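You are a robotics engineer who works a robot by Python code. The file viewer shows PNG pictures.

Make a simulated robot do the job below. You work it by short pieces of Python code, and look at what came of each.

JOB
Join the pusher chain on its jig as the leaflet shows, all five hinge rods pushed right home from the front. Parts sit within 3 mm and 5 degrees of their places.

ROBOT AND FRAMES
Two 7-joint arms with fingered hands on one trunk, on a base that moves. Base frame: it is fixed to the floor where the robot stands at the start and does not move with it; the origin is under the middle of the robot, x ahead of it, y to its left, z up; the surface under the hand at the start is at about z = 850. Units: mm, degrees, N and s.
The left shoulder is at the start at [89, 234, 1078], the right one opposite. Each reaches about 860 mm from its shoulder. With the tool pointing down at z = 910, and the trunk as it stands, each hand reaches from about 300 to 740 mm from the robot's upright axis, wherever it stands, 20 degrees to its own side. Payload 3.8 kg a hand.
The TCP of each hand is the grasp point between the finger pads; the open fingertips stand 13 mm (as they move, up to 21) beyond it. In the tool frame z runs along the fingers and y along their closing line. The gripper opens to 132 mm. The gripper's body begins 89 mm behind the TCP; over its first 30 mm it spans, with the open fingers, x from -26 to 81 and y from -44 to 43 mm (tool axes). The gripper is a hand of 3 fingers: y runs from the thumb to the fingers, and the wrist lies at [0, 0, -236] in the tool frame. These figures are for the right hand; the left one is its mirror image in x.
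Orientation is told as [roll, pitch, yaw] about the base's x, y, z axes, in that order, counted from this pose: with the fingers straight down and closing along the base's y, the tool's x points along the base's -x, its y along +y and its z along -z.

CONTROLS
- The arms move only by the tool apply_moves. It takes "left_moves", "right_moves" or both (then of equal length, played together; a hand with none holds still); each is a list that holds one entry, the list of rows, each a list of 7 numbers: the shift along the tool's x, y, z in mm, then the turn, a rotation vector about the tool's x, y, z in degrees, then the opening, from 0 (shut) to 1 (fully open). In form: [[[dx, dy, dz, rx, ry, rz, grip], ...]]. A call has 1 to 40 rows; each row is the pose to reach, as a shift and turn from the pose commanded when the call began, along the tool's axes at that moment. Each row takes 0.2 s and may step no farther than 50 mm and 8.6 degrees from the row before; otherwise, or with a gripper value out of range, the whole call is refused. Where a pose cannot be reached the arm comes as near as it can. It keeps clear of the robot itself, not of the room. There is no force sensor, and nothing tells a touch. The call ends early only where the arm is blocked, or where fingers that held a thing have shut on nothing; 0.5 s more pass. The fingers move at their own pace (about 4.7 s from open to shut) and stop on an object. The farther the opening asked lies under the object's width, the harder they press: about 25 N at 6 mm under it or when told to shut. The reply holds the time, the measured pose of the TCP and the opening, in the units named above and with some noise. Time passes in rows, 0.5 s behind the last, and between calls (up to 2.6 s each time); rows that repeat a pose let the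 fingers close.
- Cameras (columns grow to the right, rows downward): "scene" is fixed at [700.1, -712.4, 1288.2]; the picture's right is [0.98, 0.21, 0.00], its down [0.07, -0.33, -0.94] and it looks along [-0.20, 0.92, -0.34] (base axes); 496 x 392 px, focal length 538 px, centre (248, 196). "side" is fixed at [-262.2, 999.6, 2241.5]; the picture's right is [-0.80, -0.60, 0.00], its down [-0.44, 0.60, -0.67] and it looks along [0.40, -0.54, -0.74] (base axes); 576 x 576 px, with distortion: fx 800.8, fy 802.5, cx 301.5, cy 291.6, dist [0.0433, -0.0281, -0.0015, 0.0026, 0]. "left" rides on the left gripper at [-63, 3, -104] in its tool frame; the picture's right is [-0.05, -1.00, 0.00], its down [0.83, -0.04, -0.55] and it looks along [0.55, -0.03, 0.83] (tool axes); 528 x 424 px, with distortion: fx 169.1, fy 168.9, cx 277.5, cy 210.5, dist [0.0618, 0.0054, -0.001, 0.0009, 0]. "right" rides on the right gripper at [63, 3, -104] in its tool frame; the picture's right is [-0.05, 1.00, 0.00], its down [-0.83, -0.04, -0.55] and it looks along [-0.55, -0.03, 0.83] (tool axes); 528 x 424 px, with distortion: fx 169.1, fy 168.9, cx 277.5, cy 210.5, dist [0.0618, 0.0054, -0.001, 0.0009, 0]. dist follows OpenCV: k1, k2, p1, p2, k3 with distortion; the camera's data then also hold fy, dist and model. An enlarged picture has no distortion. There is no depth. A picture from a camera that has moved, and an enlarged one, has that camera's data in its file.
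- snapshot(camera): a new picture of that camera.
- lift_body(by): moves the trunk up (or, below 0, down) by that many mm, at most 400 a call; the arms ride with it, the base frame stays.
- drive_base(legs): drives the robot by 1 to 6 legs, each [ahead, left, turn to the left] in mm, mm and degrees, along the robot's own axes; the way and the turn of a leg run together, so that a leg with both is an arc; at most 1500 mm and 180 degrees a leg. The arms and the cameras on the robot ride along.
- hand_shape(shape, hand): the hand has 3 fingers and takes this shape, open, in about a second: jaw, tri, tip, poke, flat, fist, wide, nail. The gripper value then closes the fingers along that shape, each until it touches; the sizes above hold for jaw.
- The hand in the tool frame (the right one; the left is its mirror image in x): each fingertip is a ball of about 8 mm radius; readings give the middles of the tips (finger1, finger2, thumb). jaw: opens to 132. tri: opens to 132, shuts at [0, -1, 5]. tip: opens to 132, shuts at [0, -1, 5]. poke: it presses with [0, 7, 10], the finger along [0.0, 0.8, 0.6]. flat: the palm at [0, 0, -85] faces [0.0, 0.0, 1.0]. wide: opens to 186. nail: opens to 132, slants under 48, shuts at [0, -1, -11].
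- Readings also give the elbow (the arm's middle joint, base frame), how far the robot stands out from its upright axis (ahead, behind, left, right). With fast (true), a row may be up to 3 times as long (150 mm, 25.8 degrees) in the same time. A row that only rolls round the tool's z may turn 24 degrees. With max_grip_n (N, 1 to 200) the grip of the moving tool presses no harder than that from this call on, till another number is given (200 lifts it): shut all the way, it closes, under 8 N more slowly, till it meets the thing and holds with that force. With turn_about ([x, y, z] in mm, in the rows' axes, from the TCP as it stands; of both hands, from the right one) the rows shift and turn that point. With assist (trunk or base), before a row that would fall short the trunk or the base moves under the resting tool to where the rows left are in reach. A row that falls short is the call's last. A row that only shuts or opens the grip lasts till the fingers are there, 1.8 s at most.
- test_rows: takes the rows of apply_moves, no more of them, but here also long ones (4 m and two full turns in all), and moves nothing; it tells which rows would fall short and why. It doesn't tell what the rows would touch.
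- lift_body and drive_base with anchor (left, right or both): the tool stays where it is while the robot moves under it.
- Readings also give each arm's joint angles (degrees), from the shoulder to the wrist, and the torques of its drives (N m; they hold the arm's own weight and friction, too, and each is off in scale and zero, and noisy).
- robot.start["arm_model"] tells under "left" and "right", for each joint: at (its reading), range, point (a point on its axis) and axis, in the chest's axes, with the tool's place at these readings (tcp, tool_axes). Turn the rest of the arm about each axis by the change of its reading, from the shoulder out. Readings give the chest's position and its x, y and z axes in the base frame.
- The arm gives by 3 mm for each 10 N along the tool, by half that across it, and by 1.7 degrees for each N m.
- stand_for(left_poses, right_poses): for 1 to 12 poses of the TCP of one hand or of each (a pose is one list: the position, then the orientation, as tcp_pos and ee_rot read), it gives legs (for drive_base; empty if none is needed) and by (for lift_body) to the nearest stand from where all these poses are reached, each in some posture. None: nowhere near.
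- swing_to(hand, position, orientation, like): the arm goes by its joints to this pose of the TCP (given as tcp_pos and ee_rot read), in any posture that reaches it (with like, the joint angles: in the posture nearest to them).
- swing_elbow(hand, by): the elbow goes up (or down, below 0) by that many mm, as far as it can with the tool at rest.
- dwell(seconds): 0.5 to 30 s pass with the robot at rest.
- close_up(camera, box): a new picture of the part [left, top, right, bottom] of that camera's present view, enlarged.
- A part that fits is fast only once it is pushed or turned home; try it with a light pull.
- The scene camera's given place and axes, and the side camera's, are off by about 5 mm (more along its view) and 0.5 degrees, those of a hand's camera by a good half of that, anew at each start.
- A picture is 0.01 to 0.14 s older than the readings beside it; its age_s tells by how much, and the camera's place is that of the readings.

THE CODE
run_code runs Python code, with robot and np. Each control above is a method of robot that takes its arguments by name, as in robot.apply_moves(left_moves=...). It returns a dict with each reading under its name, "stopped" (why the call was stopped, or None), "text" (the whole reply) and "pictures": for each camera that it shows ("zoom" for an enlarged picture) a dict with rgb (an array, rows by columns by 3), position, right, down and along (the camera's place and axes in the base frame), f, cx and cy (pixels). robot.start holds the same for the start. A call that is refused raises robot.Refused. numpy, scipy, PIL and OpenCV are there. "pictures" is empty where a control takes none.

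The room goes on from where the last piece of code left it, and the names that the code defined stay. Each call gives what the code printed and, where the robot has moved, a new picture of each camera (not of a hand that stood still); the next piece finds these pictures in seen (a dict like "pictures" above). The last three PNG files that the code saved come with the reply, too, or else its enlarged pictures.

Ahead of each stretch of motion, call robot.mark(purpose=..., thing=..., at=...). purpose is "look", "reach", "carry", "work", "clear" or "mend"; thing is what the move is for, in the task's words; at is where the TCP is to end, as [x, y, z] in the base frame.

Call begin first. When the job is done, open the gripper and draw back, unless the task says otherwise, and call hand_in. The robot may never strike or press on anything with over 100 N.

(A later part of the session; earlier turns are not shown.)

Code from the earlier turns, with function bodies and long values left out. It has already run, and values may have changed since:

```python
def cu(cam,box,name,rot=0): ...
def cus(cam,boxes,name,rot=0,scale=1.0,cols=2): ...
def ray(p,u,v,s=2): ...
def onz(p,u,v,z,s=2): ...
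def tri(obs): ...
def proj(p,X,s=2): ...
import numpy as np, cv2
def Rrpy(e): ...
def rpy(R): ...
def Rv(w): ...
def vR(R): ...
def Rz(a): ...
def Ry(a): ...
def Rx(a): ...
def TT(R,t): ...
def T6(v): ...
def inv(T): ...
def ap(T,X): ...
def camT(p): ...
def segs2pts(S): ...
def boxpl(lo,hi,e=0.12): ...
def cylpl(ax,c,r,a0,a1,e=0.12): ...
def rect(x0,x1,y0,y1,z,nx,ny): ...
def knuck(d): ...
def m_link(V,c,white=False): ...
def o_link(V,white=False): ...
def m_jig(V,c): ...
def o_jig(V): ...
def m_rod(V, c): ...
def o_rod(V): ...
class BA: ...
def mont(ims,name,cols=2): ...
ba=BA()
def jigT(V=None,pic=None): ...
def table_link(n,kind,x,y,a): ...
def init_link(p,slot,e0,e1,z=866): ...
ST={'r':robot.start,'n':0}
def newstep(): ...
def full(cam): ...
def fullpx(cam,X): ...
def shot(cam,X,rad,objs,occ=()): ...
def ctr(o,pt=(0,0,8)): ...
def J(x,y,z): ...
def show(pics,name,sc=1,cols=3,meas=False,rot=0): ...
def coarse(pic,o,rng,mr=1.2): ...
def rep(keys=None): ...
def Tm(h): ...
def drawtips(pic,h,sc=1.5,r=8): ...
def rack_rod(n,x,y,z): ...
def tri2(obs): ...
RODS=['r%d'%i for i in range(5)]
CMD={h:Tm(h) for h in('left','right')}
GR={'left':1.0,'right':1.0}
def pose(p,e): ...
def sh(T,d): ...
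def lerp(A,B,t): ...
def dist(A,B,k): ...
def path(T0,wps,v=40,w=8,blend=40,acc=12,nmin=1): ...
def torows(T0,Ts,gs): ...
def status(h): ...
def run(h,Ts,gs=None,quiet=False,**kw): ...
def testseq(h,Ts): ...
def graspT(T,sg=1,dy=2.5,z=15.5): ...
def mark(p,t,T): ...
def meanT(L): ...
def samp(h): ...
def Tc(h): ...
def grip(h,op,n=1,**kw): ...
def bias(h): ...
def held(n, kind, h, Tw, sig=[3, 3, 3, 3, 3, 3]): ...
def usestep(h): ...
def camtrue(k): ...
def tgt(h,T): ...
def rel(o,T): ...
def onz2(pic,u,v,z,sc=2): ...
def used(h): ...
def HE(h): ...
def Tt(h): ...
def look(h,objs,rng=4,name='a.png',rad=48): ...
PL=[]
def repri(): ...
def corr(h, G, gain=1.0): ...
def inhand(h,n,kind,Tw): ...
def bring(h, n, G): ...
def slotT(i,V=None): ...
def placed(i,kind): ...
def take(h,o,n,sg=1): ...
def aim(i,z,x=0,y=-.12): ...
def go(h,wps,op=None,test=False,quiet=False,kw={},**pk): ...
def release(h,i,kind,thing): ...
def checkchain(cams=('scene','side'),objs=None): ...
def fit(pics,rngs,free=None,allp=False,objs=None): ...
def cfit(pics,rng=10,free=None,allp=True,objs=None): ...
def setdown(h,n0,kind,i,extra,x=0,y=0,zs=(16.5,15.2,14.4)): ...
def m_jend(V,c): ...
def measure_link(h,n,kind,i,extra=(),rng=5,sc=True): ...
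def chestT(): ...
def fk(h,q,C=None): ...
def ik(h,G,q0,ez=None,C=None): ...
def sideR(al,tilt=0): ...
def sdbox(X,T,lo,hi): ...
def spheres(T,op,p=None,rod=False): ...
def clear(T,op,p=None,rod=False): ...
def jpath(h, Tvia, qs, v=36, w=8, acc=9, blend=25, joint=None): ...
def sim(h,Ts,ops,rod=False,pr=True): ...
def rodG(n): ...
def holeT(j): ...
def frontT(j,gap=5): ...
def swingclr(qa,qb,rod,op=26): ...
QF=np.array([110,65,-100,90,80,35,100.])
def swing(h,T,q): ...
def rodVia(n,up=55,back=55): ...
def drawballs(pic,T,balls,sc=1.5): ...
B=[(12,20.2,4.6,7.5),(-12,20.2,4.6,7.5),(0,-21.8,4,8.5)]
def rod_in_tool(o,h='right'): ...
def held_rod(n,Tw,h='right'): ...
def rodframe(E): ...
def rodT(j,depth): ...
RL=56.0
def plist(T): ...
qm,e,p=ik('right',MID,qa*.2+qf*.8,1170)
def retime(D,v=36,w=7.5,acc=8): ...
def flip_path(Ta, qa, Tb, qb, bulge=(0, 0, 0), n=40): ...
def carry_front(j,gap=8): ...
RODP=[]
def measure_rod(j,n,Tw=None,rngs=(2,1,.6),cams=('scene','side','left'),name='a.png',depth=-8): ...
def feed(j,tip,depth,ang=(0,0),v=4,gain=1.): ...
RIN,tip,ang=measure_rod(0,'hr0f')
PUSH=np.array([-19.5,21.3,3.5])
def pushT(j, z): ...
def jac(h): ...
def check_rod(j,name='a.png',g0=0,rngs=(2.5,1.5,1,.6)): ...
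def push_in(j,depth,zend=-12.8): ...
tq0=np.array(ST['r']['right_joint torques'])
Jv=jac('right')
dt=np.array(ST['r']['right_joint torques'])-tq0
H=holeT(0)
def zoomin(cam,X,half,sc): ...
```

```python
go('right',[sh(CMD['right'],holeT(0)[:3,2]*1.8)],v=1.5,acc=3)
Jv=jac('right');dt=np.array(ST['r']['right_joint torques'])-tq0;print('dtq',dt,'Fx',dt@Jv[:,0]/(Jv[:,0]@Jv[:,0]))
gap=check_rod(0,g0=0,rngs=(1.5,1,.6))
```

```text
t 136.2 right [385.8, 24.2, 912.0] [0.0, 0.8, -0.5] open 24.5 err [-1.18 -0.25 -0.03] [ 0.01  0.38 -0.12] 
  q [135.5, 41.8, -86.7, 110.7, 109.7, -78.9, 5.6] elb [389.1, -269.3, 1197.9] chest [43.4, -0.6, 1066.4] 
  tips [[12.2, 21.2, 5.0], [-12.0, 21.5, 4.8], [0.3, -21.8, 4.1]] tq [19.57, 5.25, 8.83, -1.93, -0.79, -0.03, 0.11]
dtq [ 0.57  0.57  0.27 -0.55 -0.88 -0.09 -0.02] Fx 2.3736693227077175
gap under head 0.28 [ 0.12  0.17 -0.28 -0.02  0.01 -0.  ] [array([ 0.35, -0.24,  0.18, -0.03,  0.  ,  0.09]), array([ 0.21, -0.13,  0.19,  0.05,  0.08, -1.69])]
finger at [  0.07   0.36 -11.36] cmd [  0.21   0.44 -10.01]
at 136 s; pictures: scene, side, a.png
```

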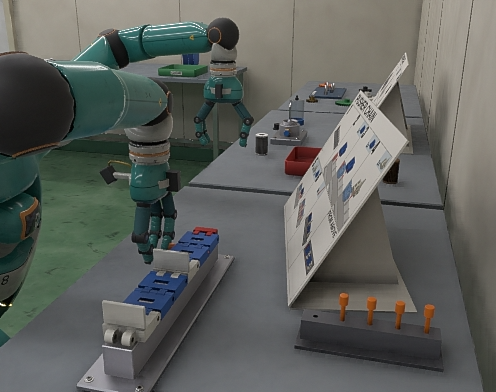

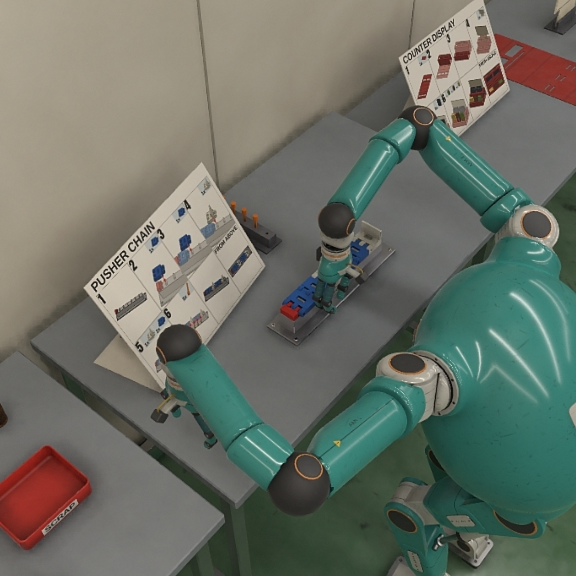

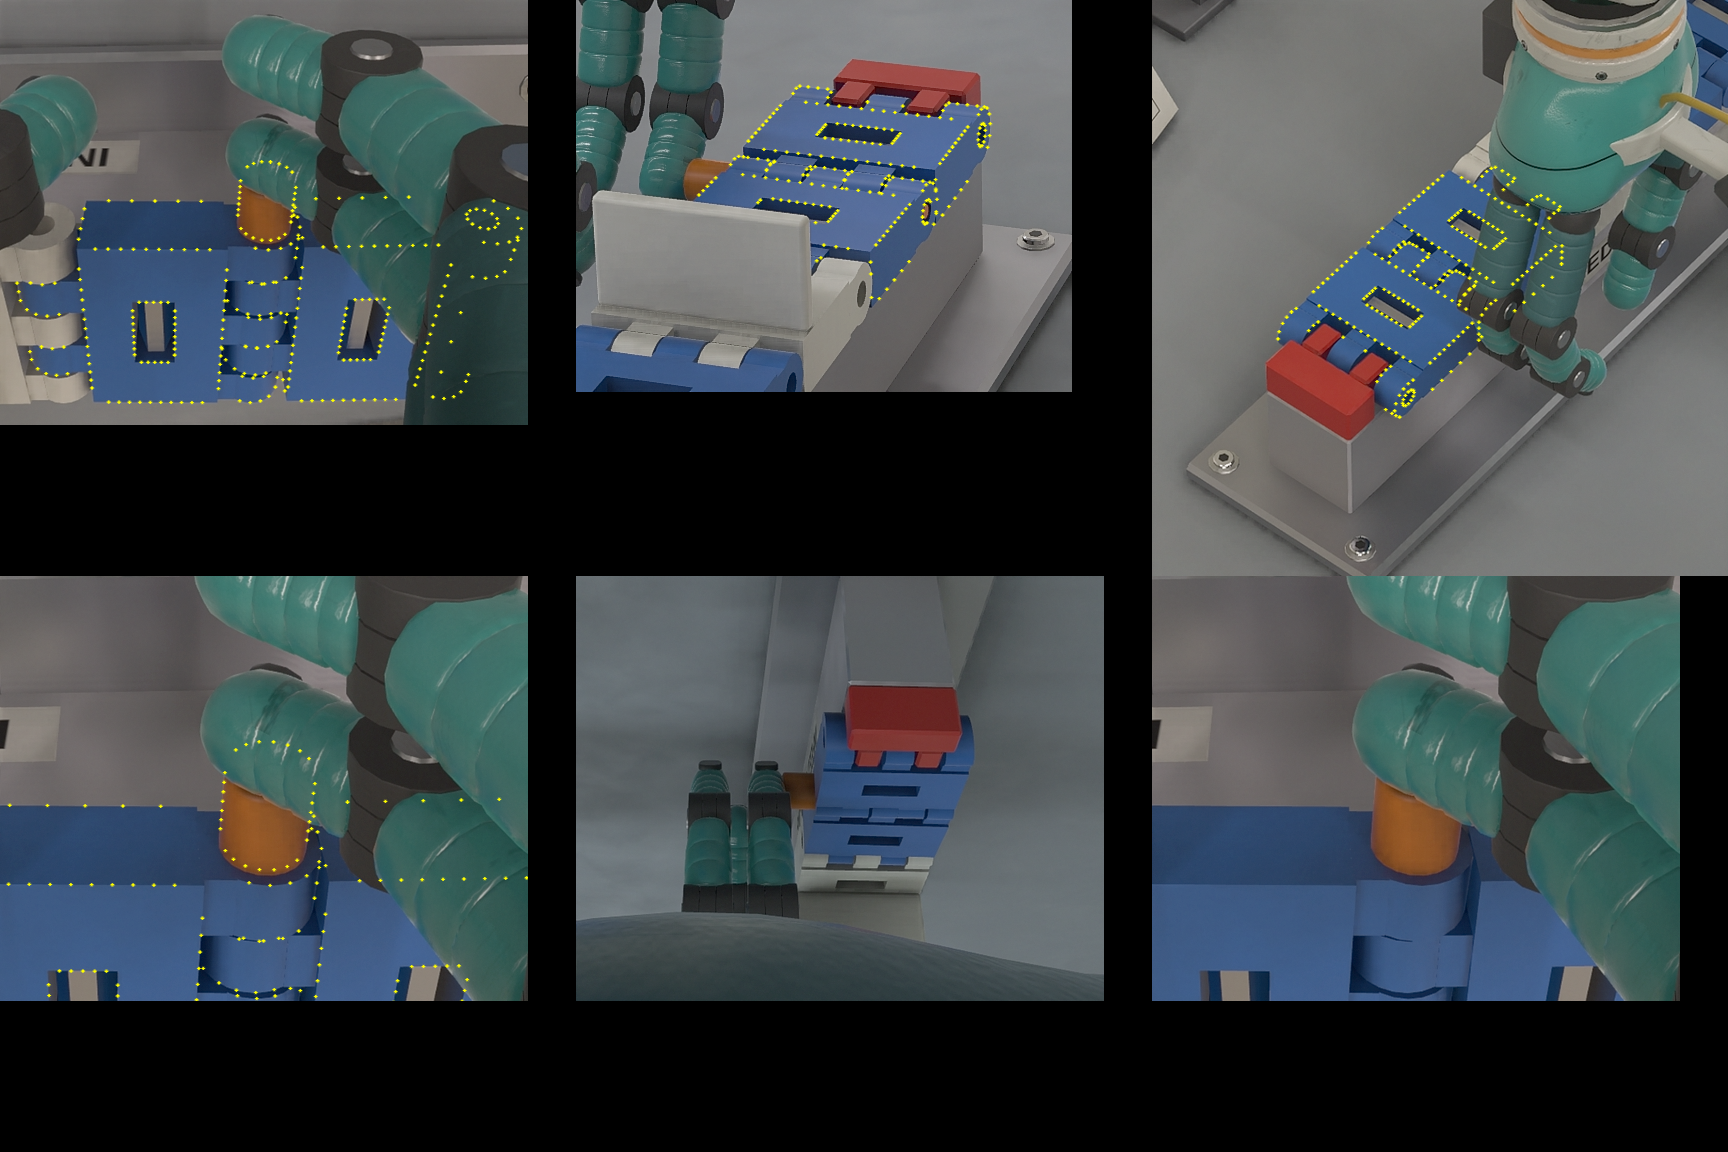

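```python
RODP.append('R0')
def to_rod(n,j):
    ax=holeT(j)[:3,2];T0=CMD['right'].copy();G=rodG(n)
    x=ba.V[n][0]
    MID=pose([520+(x-655)*.35,-120,1012],[25,8,-48])
    robot.mark(purpose='reach',thing='hinge rod',at=[round(float(v),1) for v in G[:3,3]])
    Ts=path(T0,[sh(T0,-ax*14),sh(T0,-ax*14+[0,0,85]),MID],v=36,acc=7,blend=28)
    print(len(Ts),np.min([clear(T,26) for T in Ts[3:]],0))
    txt=robot.test_rows(right_moves=[torows(T0,Ts,[.2]*len(Ts))])['text'];assert txt.startswith('every row'),txt
    run('right',Ts)
    V=rodVia(n);qv,e,p=ik('right',V,QF,1120);c=swingclr(np.array(ST['r']['right_joint angles']),qv,False);print(qv,e,c)
    assert c[:4].min()>12
    swing('right',V,qv)
def approach(n):
    G=rodG(n)@TT(np.eye(3),[0,-.3,-1.2])
    go('right',[sh(G,-G[:3,2]*28+[0,0,2]),G],v=20,acc=6,blend=18)
    return see_rack(n)
def see_rack(n):
    k=usestep('right');repri();ba.V[k]=ba.pri[k][0].copy()
    ps=[shot('right',ctr(n,(0,0,5)),35,[n])]
    far=RODS[RODS.index(n)+3:]
    if far: ps.append(shot('right',ctr(far[0],(0,0,0)),45,far))
    cfit(ps,3,[k],allp=False);rep([k]);print('true-cmd',Tt('right')[:3,3]-CMD['right'][:3,3]);E=rod_in_tool(n)
    T=Tt('right');v=[shot('side',ap(T,[0,0,-10]),40,[n]),shot('scene',ap(T,[0,0,-10]),40,[n])]
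    mont([drawballs(p,T,B,1) for p in ps[:1]+v],'a.png',3);return E
def chainview(name='b.png'):
    for key in [key for key in ba.blocks if key[1] in PL+RODP]: ba.blocks.pop(key)
    ps=[shot(c,J(-5,y,8),60,PL+RODP,['jig']) for c in('side','scene') for y in(75,-75)]
    fit(ps,[1.2,.8,.6],PL+RODP)
    for o in PL+RODP: print(o,ba.V[o])
    mont([(255*(p['rgb']/255.)**.75).astype('uint8') for p in ps],name,2)
to_rod('r1',0)
E=approach('r1')
ps=[shot('side',J(-5,75,8),60,PL[:4]+RODP,['jig']+PL[4:])]
for key in [key for key in ba.blocks if key[1] in PL[:3]+RODP]: ba.blocks.pop(key)
for o in PL: ba.pri[o]=(np.array([0,0,.15,0,0,0]),np.array([.5,.5,.08,.15,.15,1.5]))
fit(ps,[1.2,.8,.6],PL[:3]+RODP);rep(PL[:3]+RODP);show(ps,'b.png',1.5)
```

```text
15 [ 91.46  27.66 156.8  113.74]
t 139.5 right [532.6, -121.8, 1012.6] [25.1, 7.9, -48.0] open 24.7 err [-0.03 -1.8   0.6 ] [-0.1  -0.09 -0.04] 
  q [131.6, 77.5, -82.7, 107.4, 111.7, -67.6, 18.6] elb [300.5, -450.0, 1192.2] chest [43.7, -0.8, 1066.3] 
  tips [[12.2, 21.2, 5.0], [-12.5, 21.3, 5.3], [0.3, -21.8, 4.1]] tq [16.98, 1.39, 10.04, -1.1, 0.16, 0.62, 0.03]
[ 114.14   77.18 -106.74   96.48   63.94   30.48  120.17] 0.0002786049871261507 [ 67.  77. 101.  36. 968.]
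t 142.3 right [659.9, -124.6, 968.3] [-3.4, 86.8, -126.4] open 24.7 err [ 1.17 -1.1   0.32] [ 0.   -0.19  0.19] 
  q [110.6, 77.2, -102.6, 95.9, 60.8, 29.3, 122.2] elb [308.0, -470.0, 1114.4] chest [43.2, 0.9, 1068.9] 
  tips [[12.2, 21.2, 5.0], [-12.5, 21.3, 5.3], [0.3, -21.8, 4.1]] tq [19.57, 5.46, 10.32, -0.39, 0.58, 0.86, 0.02]
t 144.4 right [687.2, -78.9, 913.5] [-42.0, 90.0, -164.8] open 24.7 err [-0.58 -0.68  0.52] [ 0.2 -0.   0. ] 
  q [101.6, 64.6, -97.2, 85.0, 65.4, 32.5, 113.9] elb [347.2, -430.2, 1059.6] chest [43.2, 0.9, 1068.9] 
  tips [[12.2, 21.2, 5.0], [-12.5, 21.3, 5.3], [0.3, -21.8, 4.1]] tq [21.01, 6.98, 9.54, -0.1, 0.42, 0.95, 0.06]
right71 [ 0.94 -1.11  0.46  0.06  0.02 -0.  ] +- [0.11 0.04 0.18 0.06 0.07 0.05]
true-cmd [-0.51  0.1   0.68]
r1 neck in tool [-3.17  0.8   5.8 ] yaw -0.2 pitch 0.0 tip [-58.17   0.65   5.8 ]
P0 [ 0.22 -0.19  0.16 -0.06 -0.02 -0.  ] +- [0.07 0.08 0.08 0.12 0.12 0.11]
P1 [ 0.09 -0.17  0.16 -0.04 -0.02 -1.68] +- [0.07 0.08 0.08 0.12 0.12 0.14]
P2 [-0.13 -0.26  0.15  0.03 -0.04 -0.09] +- [0.08 0.1  0.08 0.14 0.12 0.14]
R0 [ 0.05  0.08  0.35  0.02  0.09 -0.  ] +- [0.34 0.25 0.23 0.63 0.66 0.01]
at 144 s; pictures: scene, right, side, a.png, b.png
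```

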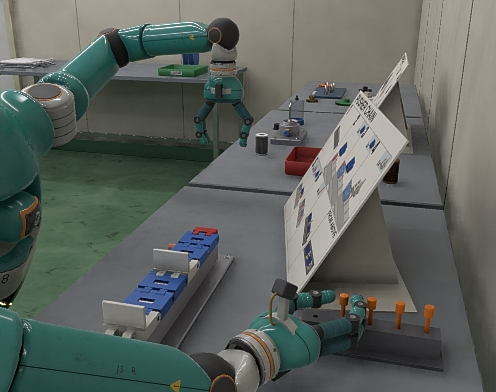

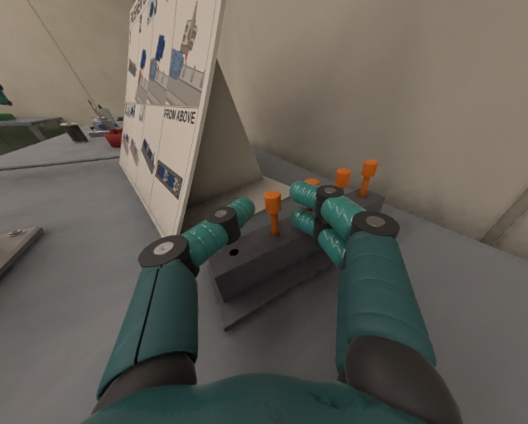

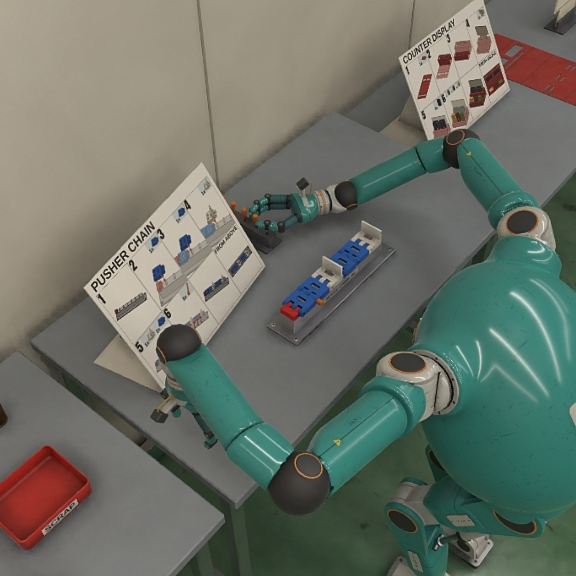

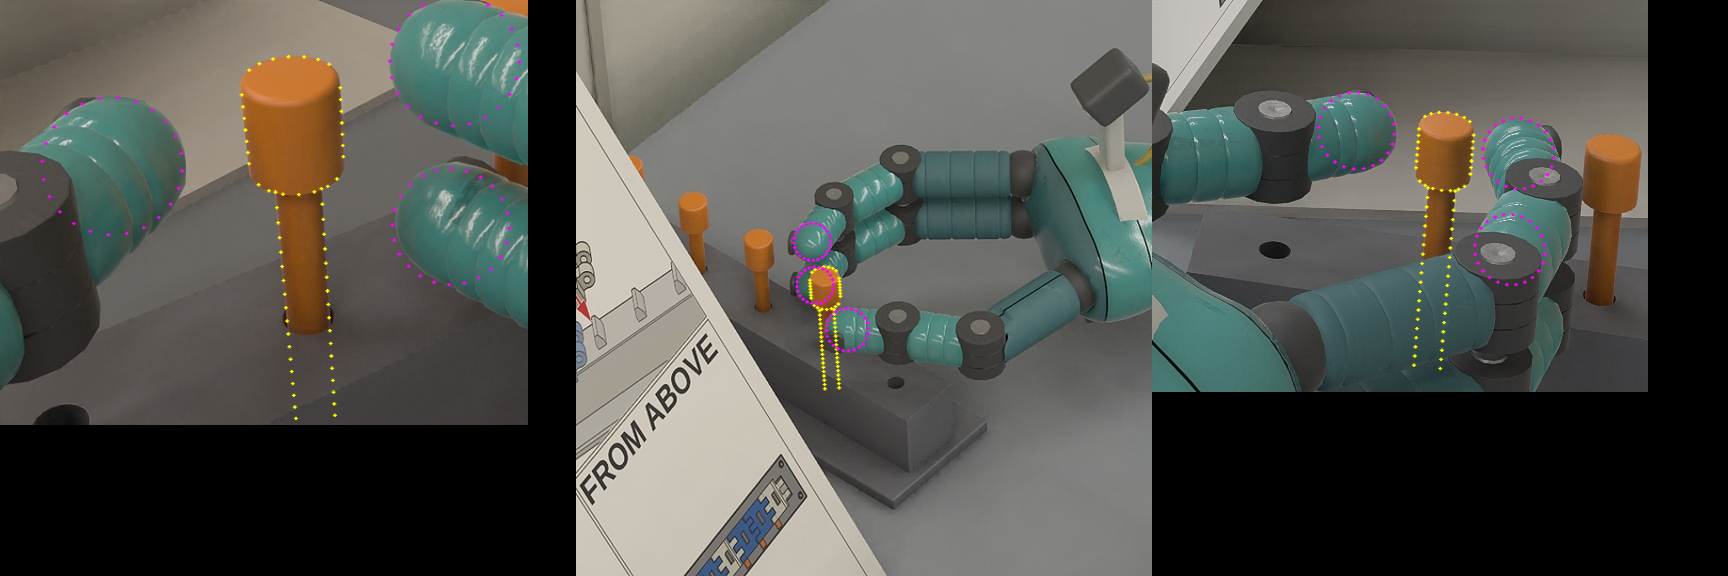

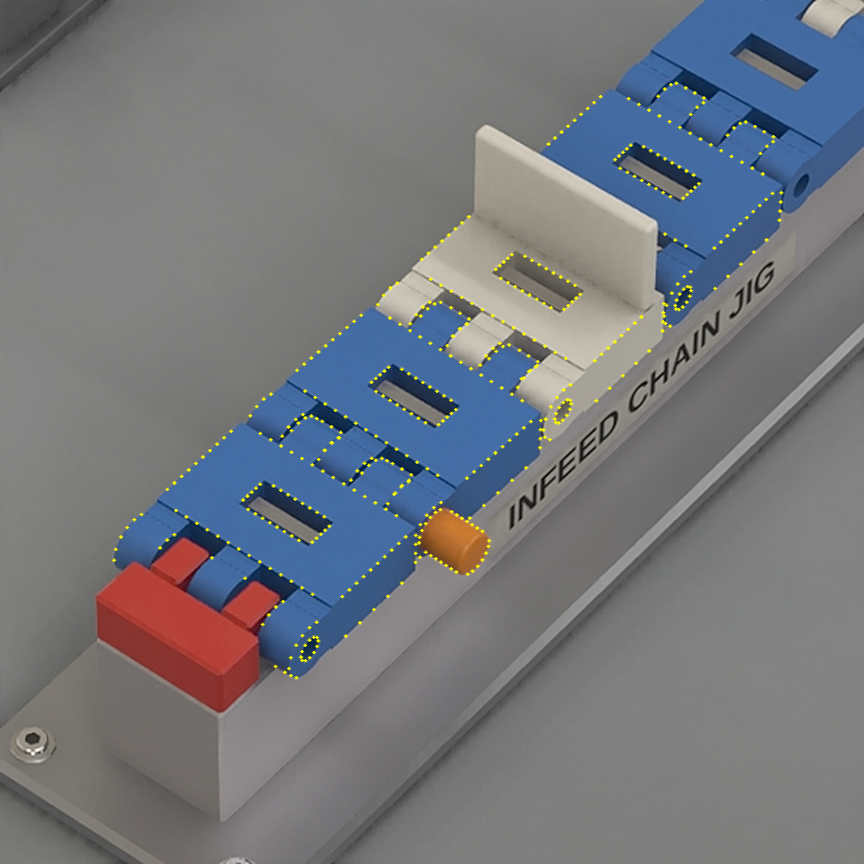

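```python
def holeT(j):
    A=ba.pose('P%d'%(j+1));Bq=ba.pose('P%d'%j)
    p=ap(A,[-27.7,25,8]);q=ap(Bq,[0,-25,8]);R=jigT()[:3,:3]
    p=p+.3*R[:,1]*((q-p)@R[:,1]);return TT(R@np.array([[0,0,1.],[0,-1,0],[1,0,0]]),p)
def see_held(n,Tw,name=None):
    k=usestep('right');repri();ba.V[k]=ba.pri[k][0].copy()
    held_rod(n,Tt('right')@Tw)
    ps=[shot('right',ctr(n,(0,0,15)),48,[n]),shot('side',ctr(n,(0,0,15)),35,[n])]
    fit(ps[:1],[2.5,1.5],[n]);cfit(ps[1:],3,[k],allp=False);fit(ps,[1.5,1,.6],[k,n]);E=rod_in_tool(n)
    if name: show(ps,name)
    return rodframe(E)
def pick_rod(n,E,j):
    global RIN
    d=E[:3,3]-[-2.7,0.1,5.1]
    if np.linalg.norm(d)>.8:
        T=CMD['right']@TT(np.eye(3),d*.8);run('right',[T,T],[GR['right'],0],max_grip_n=6)
    else: run('right',[CMD['right']],[0],max_grip_n=6)
    assert 4<ST['r']['right_opening']<9
    mark('carry','hinge rod',rodT(j,-8))
    T0=CMD['right'].copy();Ts=[sh(T0,[0,0,z]) for z in(3,9,16,24,32)]
    Ts+=path(Ts[-1],[sh(T0,[0,0,62]),rodVia(n,100,80)],v=26,acc=10,blend=18)
    run('right',Ts);assert 4<ST['r']['right_opening']<9
    RIN=see_held('h%sb'%n,RIN,'b.png')
def flip_down():
    qa=np.array(ST['r']['right_joint angles']);best=None
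    qb=qm.copy()
    for t in np.linspace(.2,.7,51):
        qq=qa*(1-t)+qb*t;T=fk('right',qq)[0]
        if np.degrees(np.arccos(T[2,0]))<42: best=(qq,T)
    qq,T=best;c=swingclr(qa,qq,True,8);print(qq,T[:3,3],c);assert qq[5]<-14 and c[:4].min()>15
    swing('right',T,qq)
pick_rod('r1',E,1)
assert abs(RIN[2,3]-5.2)<1.5 and abs(RIN[2,2])<.1
flip_down()
carry_front(1)
RIN,tip,ang=measure_rod(1,'hr1d')
```

```text
t 146.0 right [689.1, -76.4, 912.8] [-34.1, 90.0, -157.0] open 6.5 err [0.54 1.66 0.19] [ 0.1 -0.   0. ] 
  q [101.5, 64.3, -97.1, 84.6, 65.4, 32.6, 114.0] elb [349.2, -429.1, 1056.4] chest [43.2, 0.9, 1068.9] 
  tips [[12.0, 11.7, 5.3], [-11.9, 8.9, 5.6], [-0.2, -11.8, 4.4]] tq [21.61, 6.47, 9.66, -0.31, 0.42, 1.03, 0.04]
t 148.7 right [645.3, -144.3, 1012.6] [1.0, 87.2, -122.1] open 6.4 err [ 0.18  0.17 -0.38] [-0.1   0.2  -0.04] 
  q [117.0, 83.7, -104.7, 100.0, 55.1, 28.3, 130.5] elb [281.1, -487.0, 1137.3] chest [43.4, -0.6, 1067.9] 
  tips [[12.0, 11.7, 5.3], [-11.9, 8.9, 5.6], [-0.2, -11.8, 4.4]] tq [18.62, 4.29, 9.72, -0.89, 0.48, 0.98, 0.05]
n [[55]] med 0.509518631674453
n [[27]] med 1.1394641336474818
n [[56], [30]] med 0.6009874777903357
hr1b neck in tool [-2.27  0.29  3.8 ] yaw 0.3 pitch -0.1 tip [-57.27   0.63   3.7 ]
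[119.96  76.62 -89.28 104.01  77.68 -17.67  82.4 ] [ 671.62  -93.37 1011.33] [  95.  103.   85.   50. 1011.]
Traceback (most recent call last):
  File "code68", line 35, in <module>
    flip_down()
    ~~~~~~~~~^^
  File "code68", line 32, in flip_down
    swing('right',T,qq)
    ~~~~~^^^^^^^^^^^^^^
  File "code51", line 3, in swing
    r=robot.swing_to(hand=h,position=[float(x) for x in T[:3,3]],orientation=[float(x) for x in rpy(T[:3,:3])],like=[float(x) for x in q])
Refused: it found no way there; nothing moved
at 149 s; pictures: scene, right, side, b.png
```

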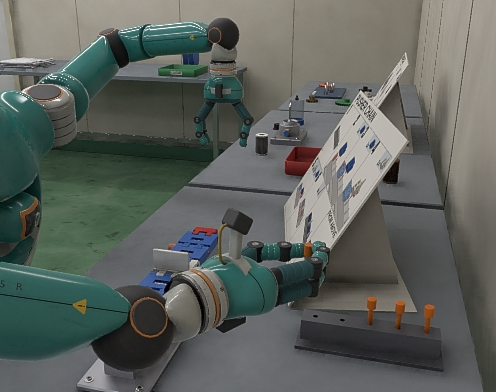

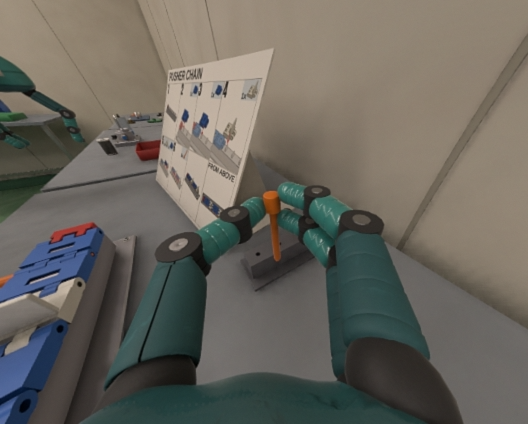

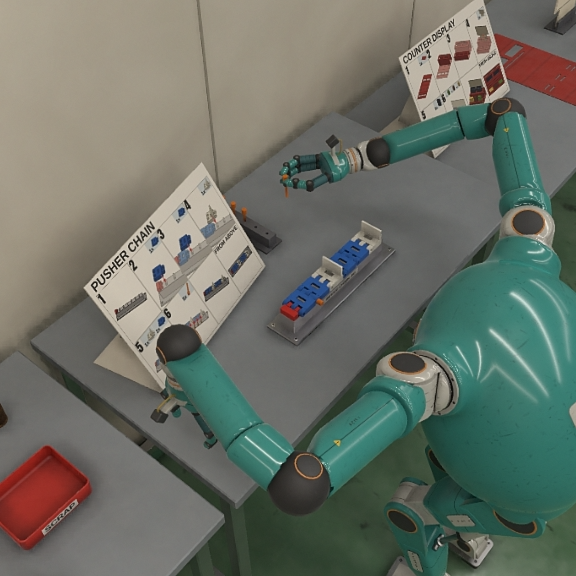

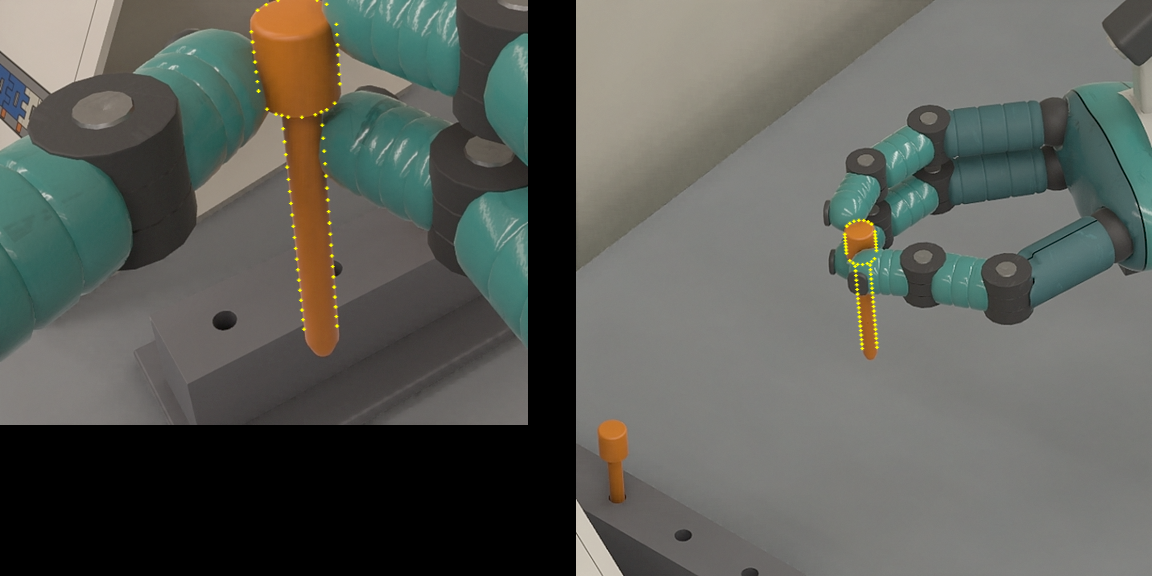

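```python
def flip_down(cands):
    qa=np.array(ST['r']['right_joint angles']);Ta=fk('right',qa)[0]
    for q6,ez in cands:
        qq=qa.copy();qq[5]=q6;f=min(1,(qa[5]-q6)/110)
        qq[4]=qa[4]+(109-qa[4])*f;qq[6]=qa[6]+(16-qa[6])*f
        T=fk('right',qq)[0];T[:3,3]=[min(T[0,3],700-200*max(0,f-.4)),-150,1012]
        qq,e,p=ik('right',T,qq,ez);c=swingclr(qa,qq,True,8)
        tilt=np.degrees(np.arccos((T[:3,:3]@Ta[:3,:3].T)[2,2]));print(qq,T[:3,3],'tilt',round(tilt,1),c)
        if qq[5]>-12 or c[:4].min()<15 or e>1: continue
        try: swing('right',T,qq);return
        except robot.Refused as ex: print('refused')
    raise RuntimeError('no swing')
flip_down([(-75,1170),(-45,1150),(-17,1140),(-10,1110),(-2,1080)])
carry_front(1)
RIN,tip,ang=measure_rod(1,'hr1d')
```

```text
[ 125.08   62.1   -69.25   93.71  115.48 -108.24   52.14] [ 476.68 -150.   1012.  ] tilt 86.1 [ 73.  57. 120.  38. 965.]
refused
[119.11  66.44 -64.45  96.42  89.83 -86.48  69.84] [ 603.06 -150.   1012.  ] tilt 75.8 [  95.  103.  127.   54. 1004.]
refused
[115.1   75.97 -73.8  102.08  76.9  -47.32  89.19] [ 678.23 -150.   1012.  ] tilt 47.7 [  95.  103.  128.   54. 1012.]
refused
[105.06  76.48 -64.45 102.71  72.92 -41.6   91.4 ] [ 686.39 -150.   1012.  ] tilt 39.9 [  95.  103.  126.   54. 1012.]
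t 151.4 right [686.5, -149.5, 1011.4] [36.6, 48.2, -102.9] open 6.4 err [ 0.11  0.5  -0.6 ] [-0.12  0.2   0.21] 
  q [102.5, 75.8, -60.8, 102.6, 72.4, -43.0, 90.7] elb [313.4, -466.7, 1100.4] chest [43.6, -0.6, 1067.5] 
  tips [[12.0, 11.7, 5.3], [-11.9, 8.9, 5.6], [-0.2, -11.8, 4.4]] tq [18.55, 6.86, 10.76, 0.03, -0.28, 0.94, 0.06]
22 [108.77  30.97 124.35  71.42]
t 156.2 right [347.2, -1.6, 910.0] [0.2, 0.1, -2.8] open 5.5 err [-0.17  0.97 -1.89] [-0.2  -0.    0.14] 
  q [123.1, 43.8, -71.6, 121.8, 102.8, -89.8, 18.4] elb [402.2, -298.3, 1139.8] chest [43.5, -0.6, 1067.7] 
  tips [[11.6, 11.9, 6.5], [-12.8, 10.3, 6.4], [-0.2, -11.8, 4.4]] tq [18.45, 4.27, 9.05, -0.57, 0.13, 0.1, 0.08]
hr1d neck in tool [-2.07  0.46  3.67] yaw 0.2 pitch -0.9 tip [-57.06   0.67   2.82]
tip: up -0.18 right -0.43 depth -7.75 | axis at face up -0.07 right -0.41 | aim up 0.79 right 0.19 deg true-cmd [ 0.47  0.43 -1.08] sd [0.14 0.04 0.11 0.09 0.15 0.01]
at 156 s; pictures: scene, right, side, a.png
```

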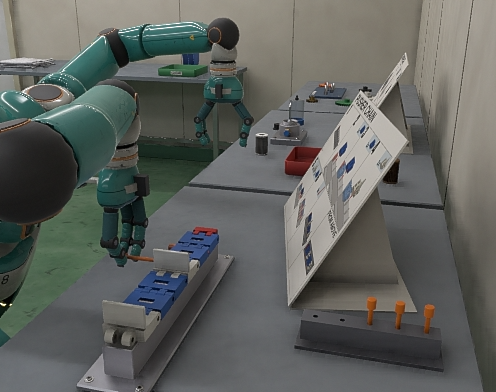

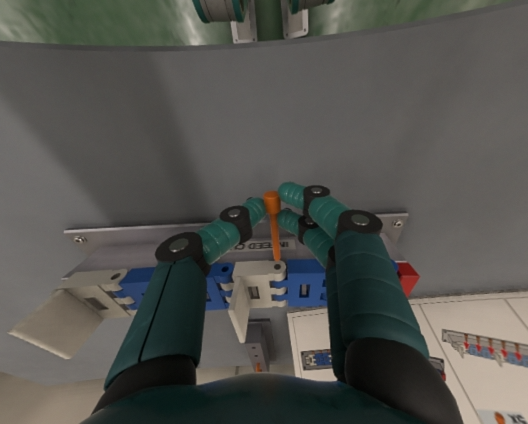

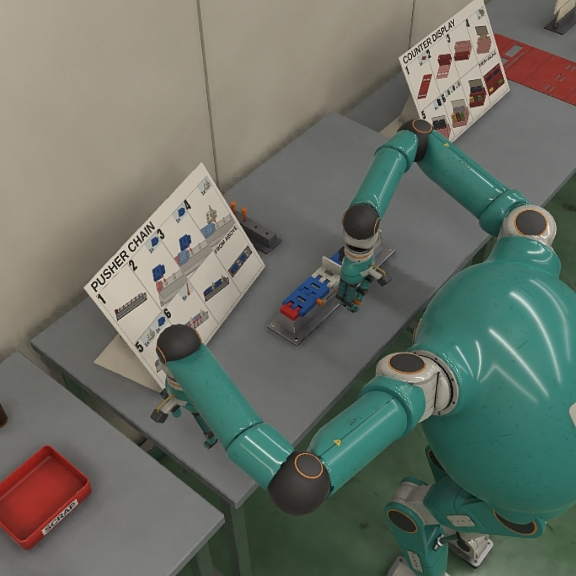

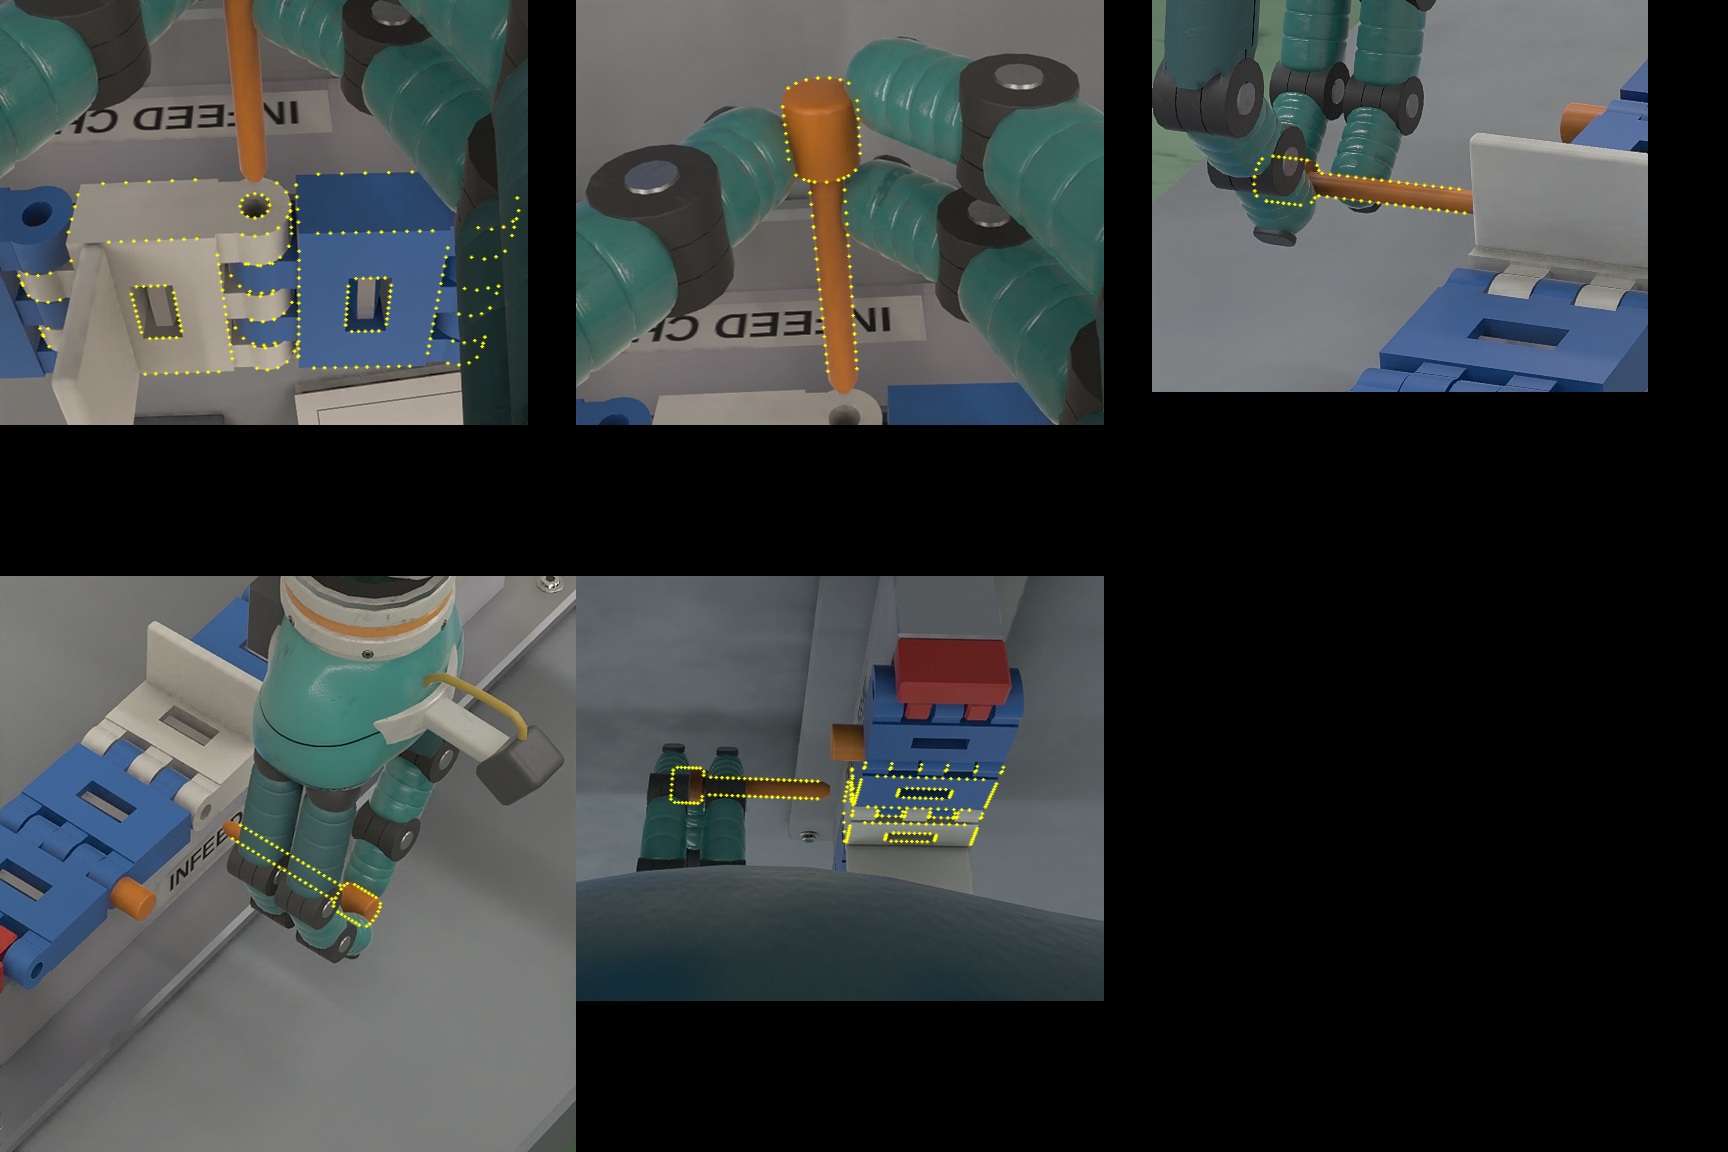

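```python
pz=[p for p in ba.pics if p['steps'] and p['steps']['right']=='right71'];print([(p['cam'],p['objs']) for p in pz])
T71=camtrue('right71')@inv(HE('right'));sd_=[p for p in pz if p['cam']=='side'][0];sc_=[p for p in pz if p['cam']=='scene'][0]
for nm,a_,b_ in(('finger distal joint',(900-576,158),(1544-1152,176)),('finger mid joint',(958-576,118),(1497-1152,253)),('thumb distal joint',(897-576,315),(1273-1152,109))):
    x,e=tri2([(sd_,*a_),(sc_,*b_)]);print(nm,ap(inv(T71),x),e)
mark('work','hinge rod',rodT(1,33))
feed(1,tip+[.1,0,0],14)
RIN,tip,ang=measure_rod(1,'hr1e')
```

```text
[('right', ['r1']), ('right', ['r4']), ('side', ['r1']), ('scene', ['r1']), ('side', ['P0', 'P1', 'P2', 'P3', 'R0'])]
finger distal joint [ 30.33  43.88 -35.26] [7.31, 7.31]
finger mid joint [ 32.02  55.22 -65.59] [5.75, 5.75]
thumb distal joint [  9.51 -30.88 -14.79] [0.4, 0.4]
t 158.0 right [370.3, -3.4, 911.9] [0.2, 0.1, -2.8] open 5.4 err [ 1.21  0.48 -0.07] [-0.2  -0.    0.14] 
  q [122.4, 44.5, -71.6, 118.2, 102.3, -90.6, 14.0] elb [398.7, -301.8, 1138.7] chest [43.5, -0.6, 1067.7] 
  tips [[11.6, 11.9, 6.5], [-12.8, 10.3, 6.4], [-0.2, -11.8, 4.4]] tq [19.16, 4.39, 8.96, -0.24, 0.01, 0.15, 0.1]
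hr1e neck in tool [-2.04  0.42  3.73] yaw 0.2 pitch -0.5 tip [-57.04   0.58   3.23]
tip: up 0.40 right 0.19 depth 14.09 | axis at face up 0.30 right 0.12 | aim up 0.40 right 0.27 deg true-cmd [ 0.58  0.34 -0.14] sd [0.14 0.04 0.1  0.11 0.2  0.01]
at 158 s; pictures: scene, right, side, a.png
```

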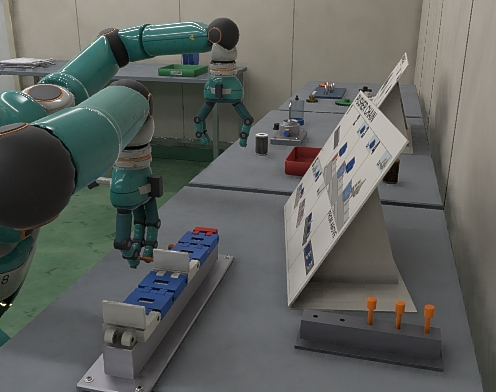

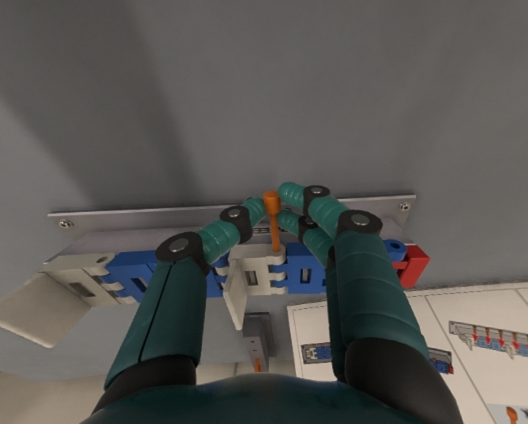

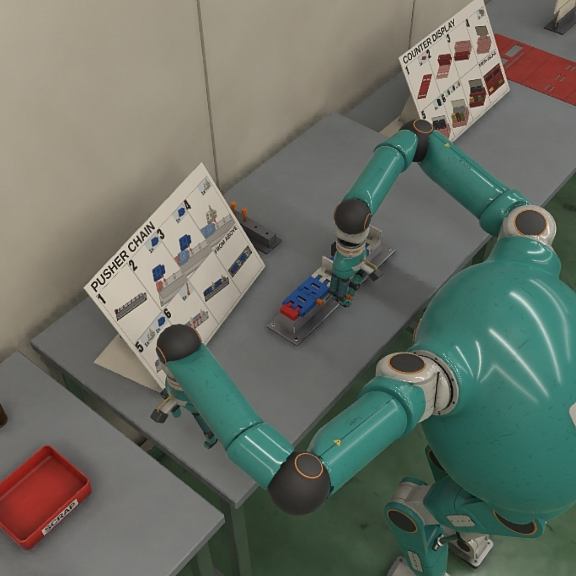

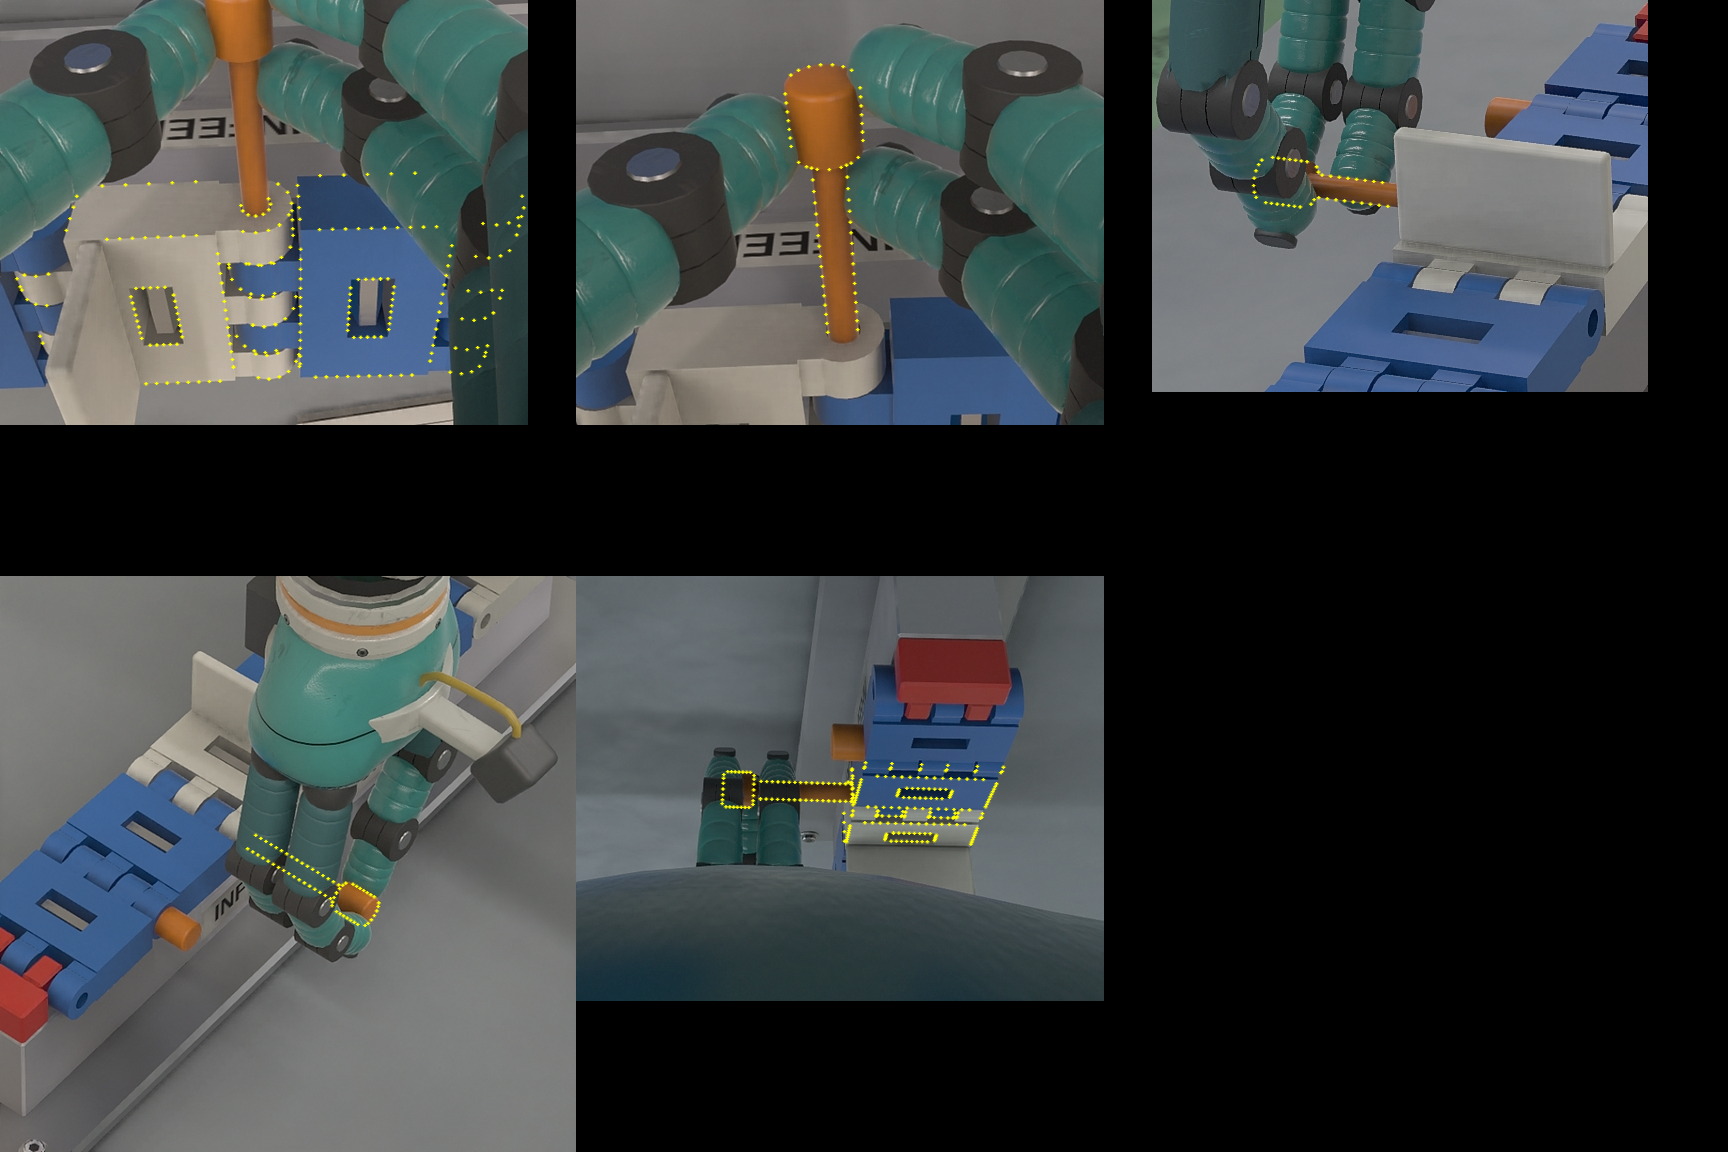

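```python
x,e=tri2([(sd_,833-576,181),(sc_,1544-1152,176)]);dj=ap(inv(T71),x);print(dj,e)
cl=np.hypot(50-dj[1],3.7-dj[2])-7.8-6;print('clearance to the next head',cl);assert cl>3
feed(1,tip*[.6,1,1],33)
RIN2,tip,ang=measure_rod(1,'hr1f',name='b.png')
assert tip[2]>30
push_in(1,tip[2],-10.6)
gap=check_rod(1,g0=-.3,rngs=(1.2,.8,.6))
```

```text
[ 22.6   38.97 -12.45] [1.62, 1.62]
clearance to the next head 5.755281675680752
t 159.5 right [387.2, -4.0, 911.7] [0.2, 0.2, -2.8] open 5.5 err [-0.79  0.46 -0.03] [-0.2   0.1   0.14] 
  q [121.9, 44.8, -71.7, 115.2, 101.8, -91.2, 10.6] elb [399.3, -305.9, 1136.0] chest [43.6, -0.6, 1067.7] 
  tips [[11.6, 11.9, 6.5], [-11.9, 9.1, 4.4], [-0.3, -13.3, 3.5]] tq [19.25, 3.7, 8.91, -0.76, 0.0, 0.0, 0.11]
n [[73, 100]] med 0.5324288731356496
n [[103, 72]] med 0.559400916729715
n [[69, 103], [38], [6], [15], [103, 72, 15]] med 0.5536118116368474
hr1f neck in tool [-2.03  0.1   3.93] yaw 2.0 pitch -0.0 tip [-57.     2.     3.89]
tip: up 0.15 right -0.42 depth 31.53 | axis at face up 0.24 right 0.40 | aim up -0.16 right -1.49 deg true-cmd [-0.89 -0.58  0.59] sd [0.17 0.04 0.12 0.22 0.44 0.01]
t 164.2 right [381.8, -24.6, 911.7] [0.2, 0.2, -2.8] open 24.2 err [-1.18  0.02  0.38] [-0.2   0.1   0.14] 
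  q [121.0, 48.3, -71.5, 118.7, 102.0, -90.8, 10.5] elb [394.9, -323.8, 1137.5] chest [42.9, -0.5, 1067.1] 
  tips [[12.0, 21.2, 6.2], [-12.1, 20.4, 5.0], [-0.8, -21.4, 4.2]] tq [19.15, 3.87, 8.6, -1.16, -0.43, -0.16, 0.11]
n [[64, 116]] med 1.247964952865512
gap under head -0.61 [-0.16  0.16  0.61  0.11  0.06 -0.  ] [array([ 0.25, -0.4 ,  0.1 ,  0.02,  0.01, -0.04]), array([ 0.21, -0.19,  0.14,  0.05, -0.  , -1.19])]
finger at [ -0.53  -0.4  -11.87] cmd [ -0.31   0.04 -10.99]
at 164 s; pictures: scene, right, side, b.png, a.png
```

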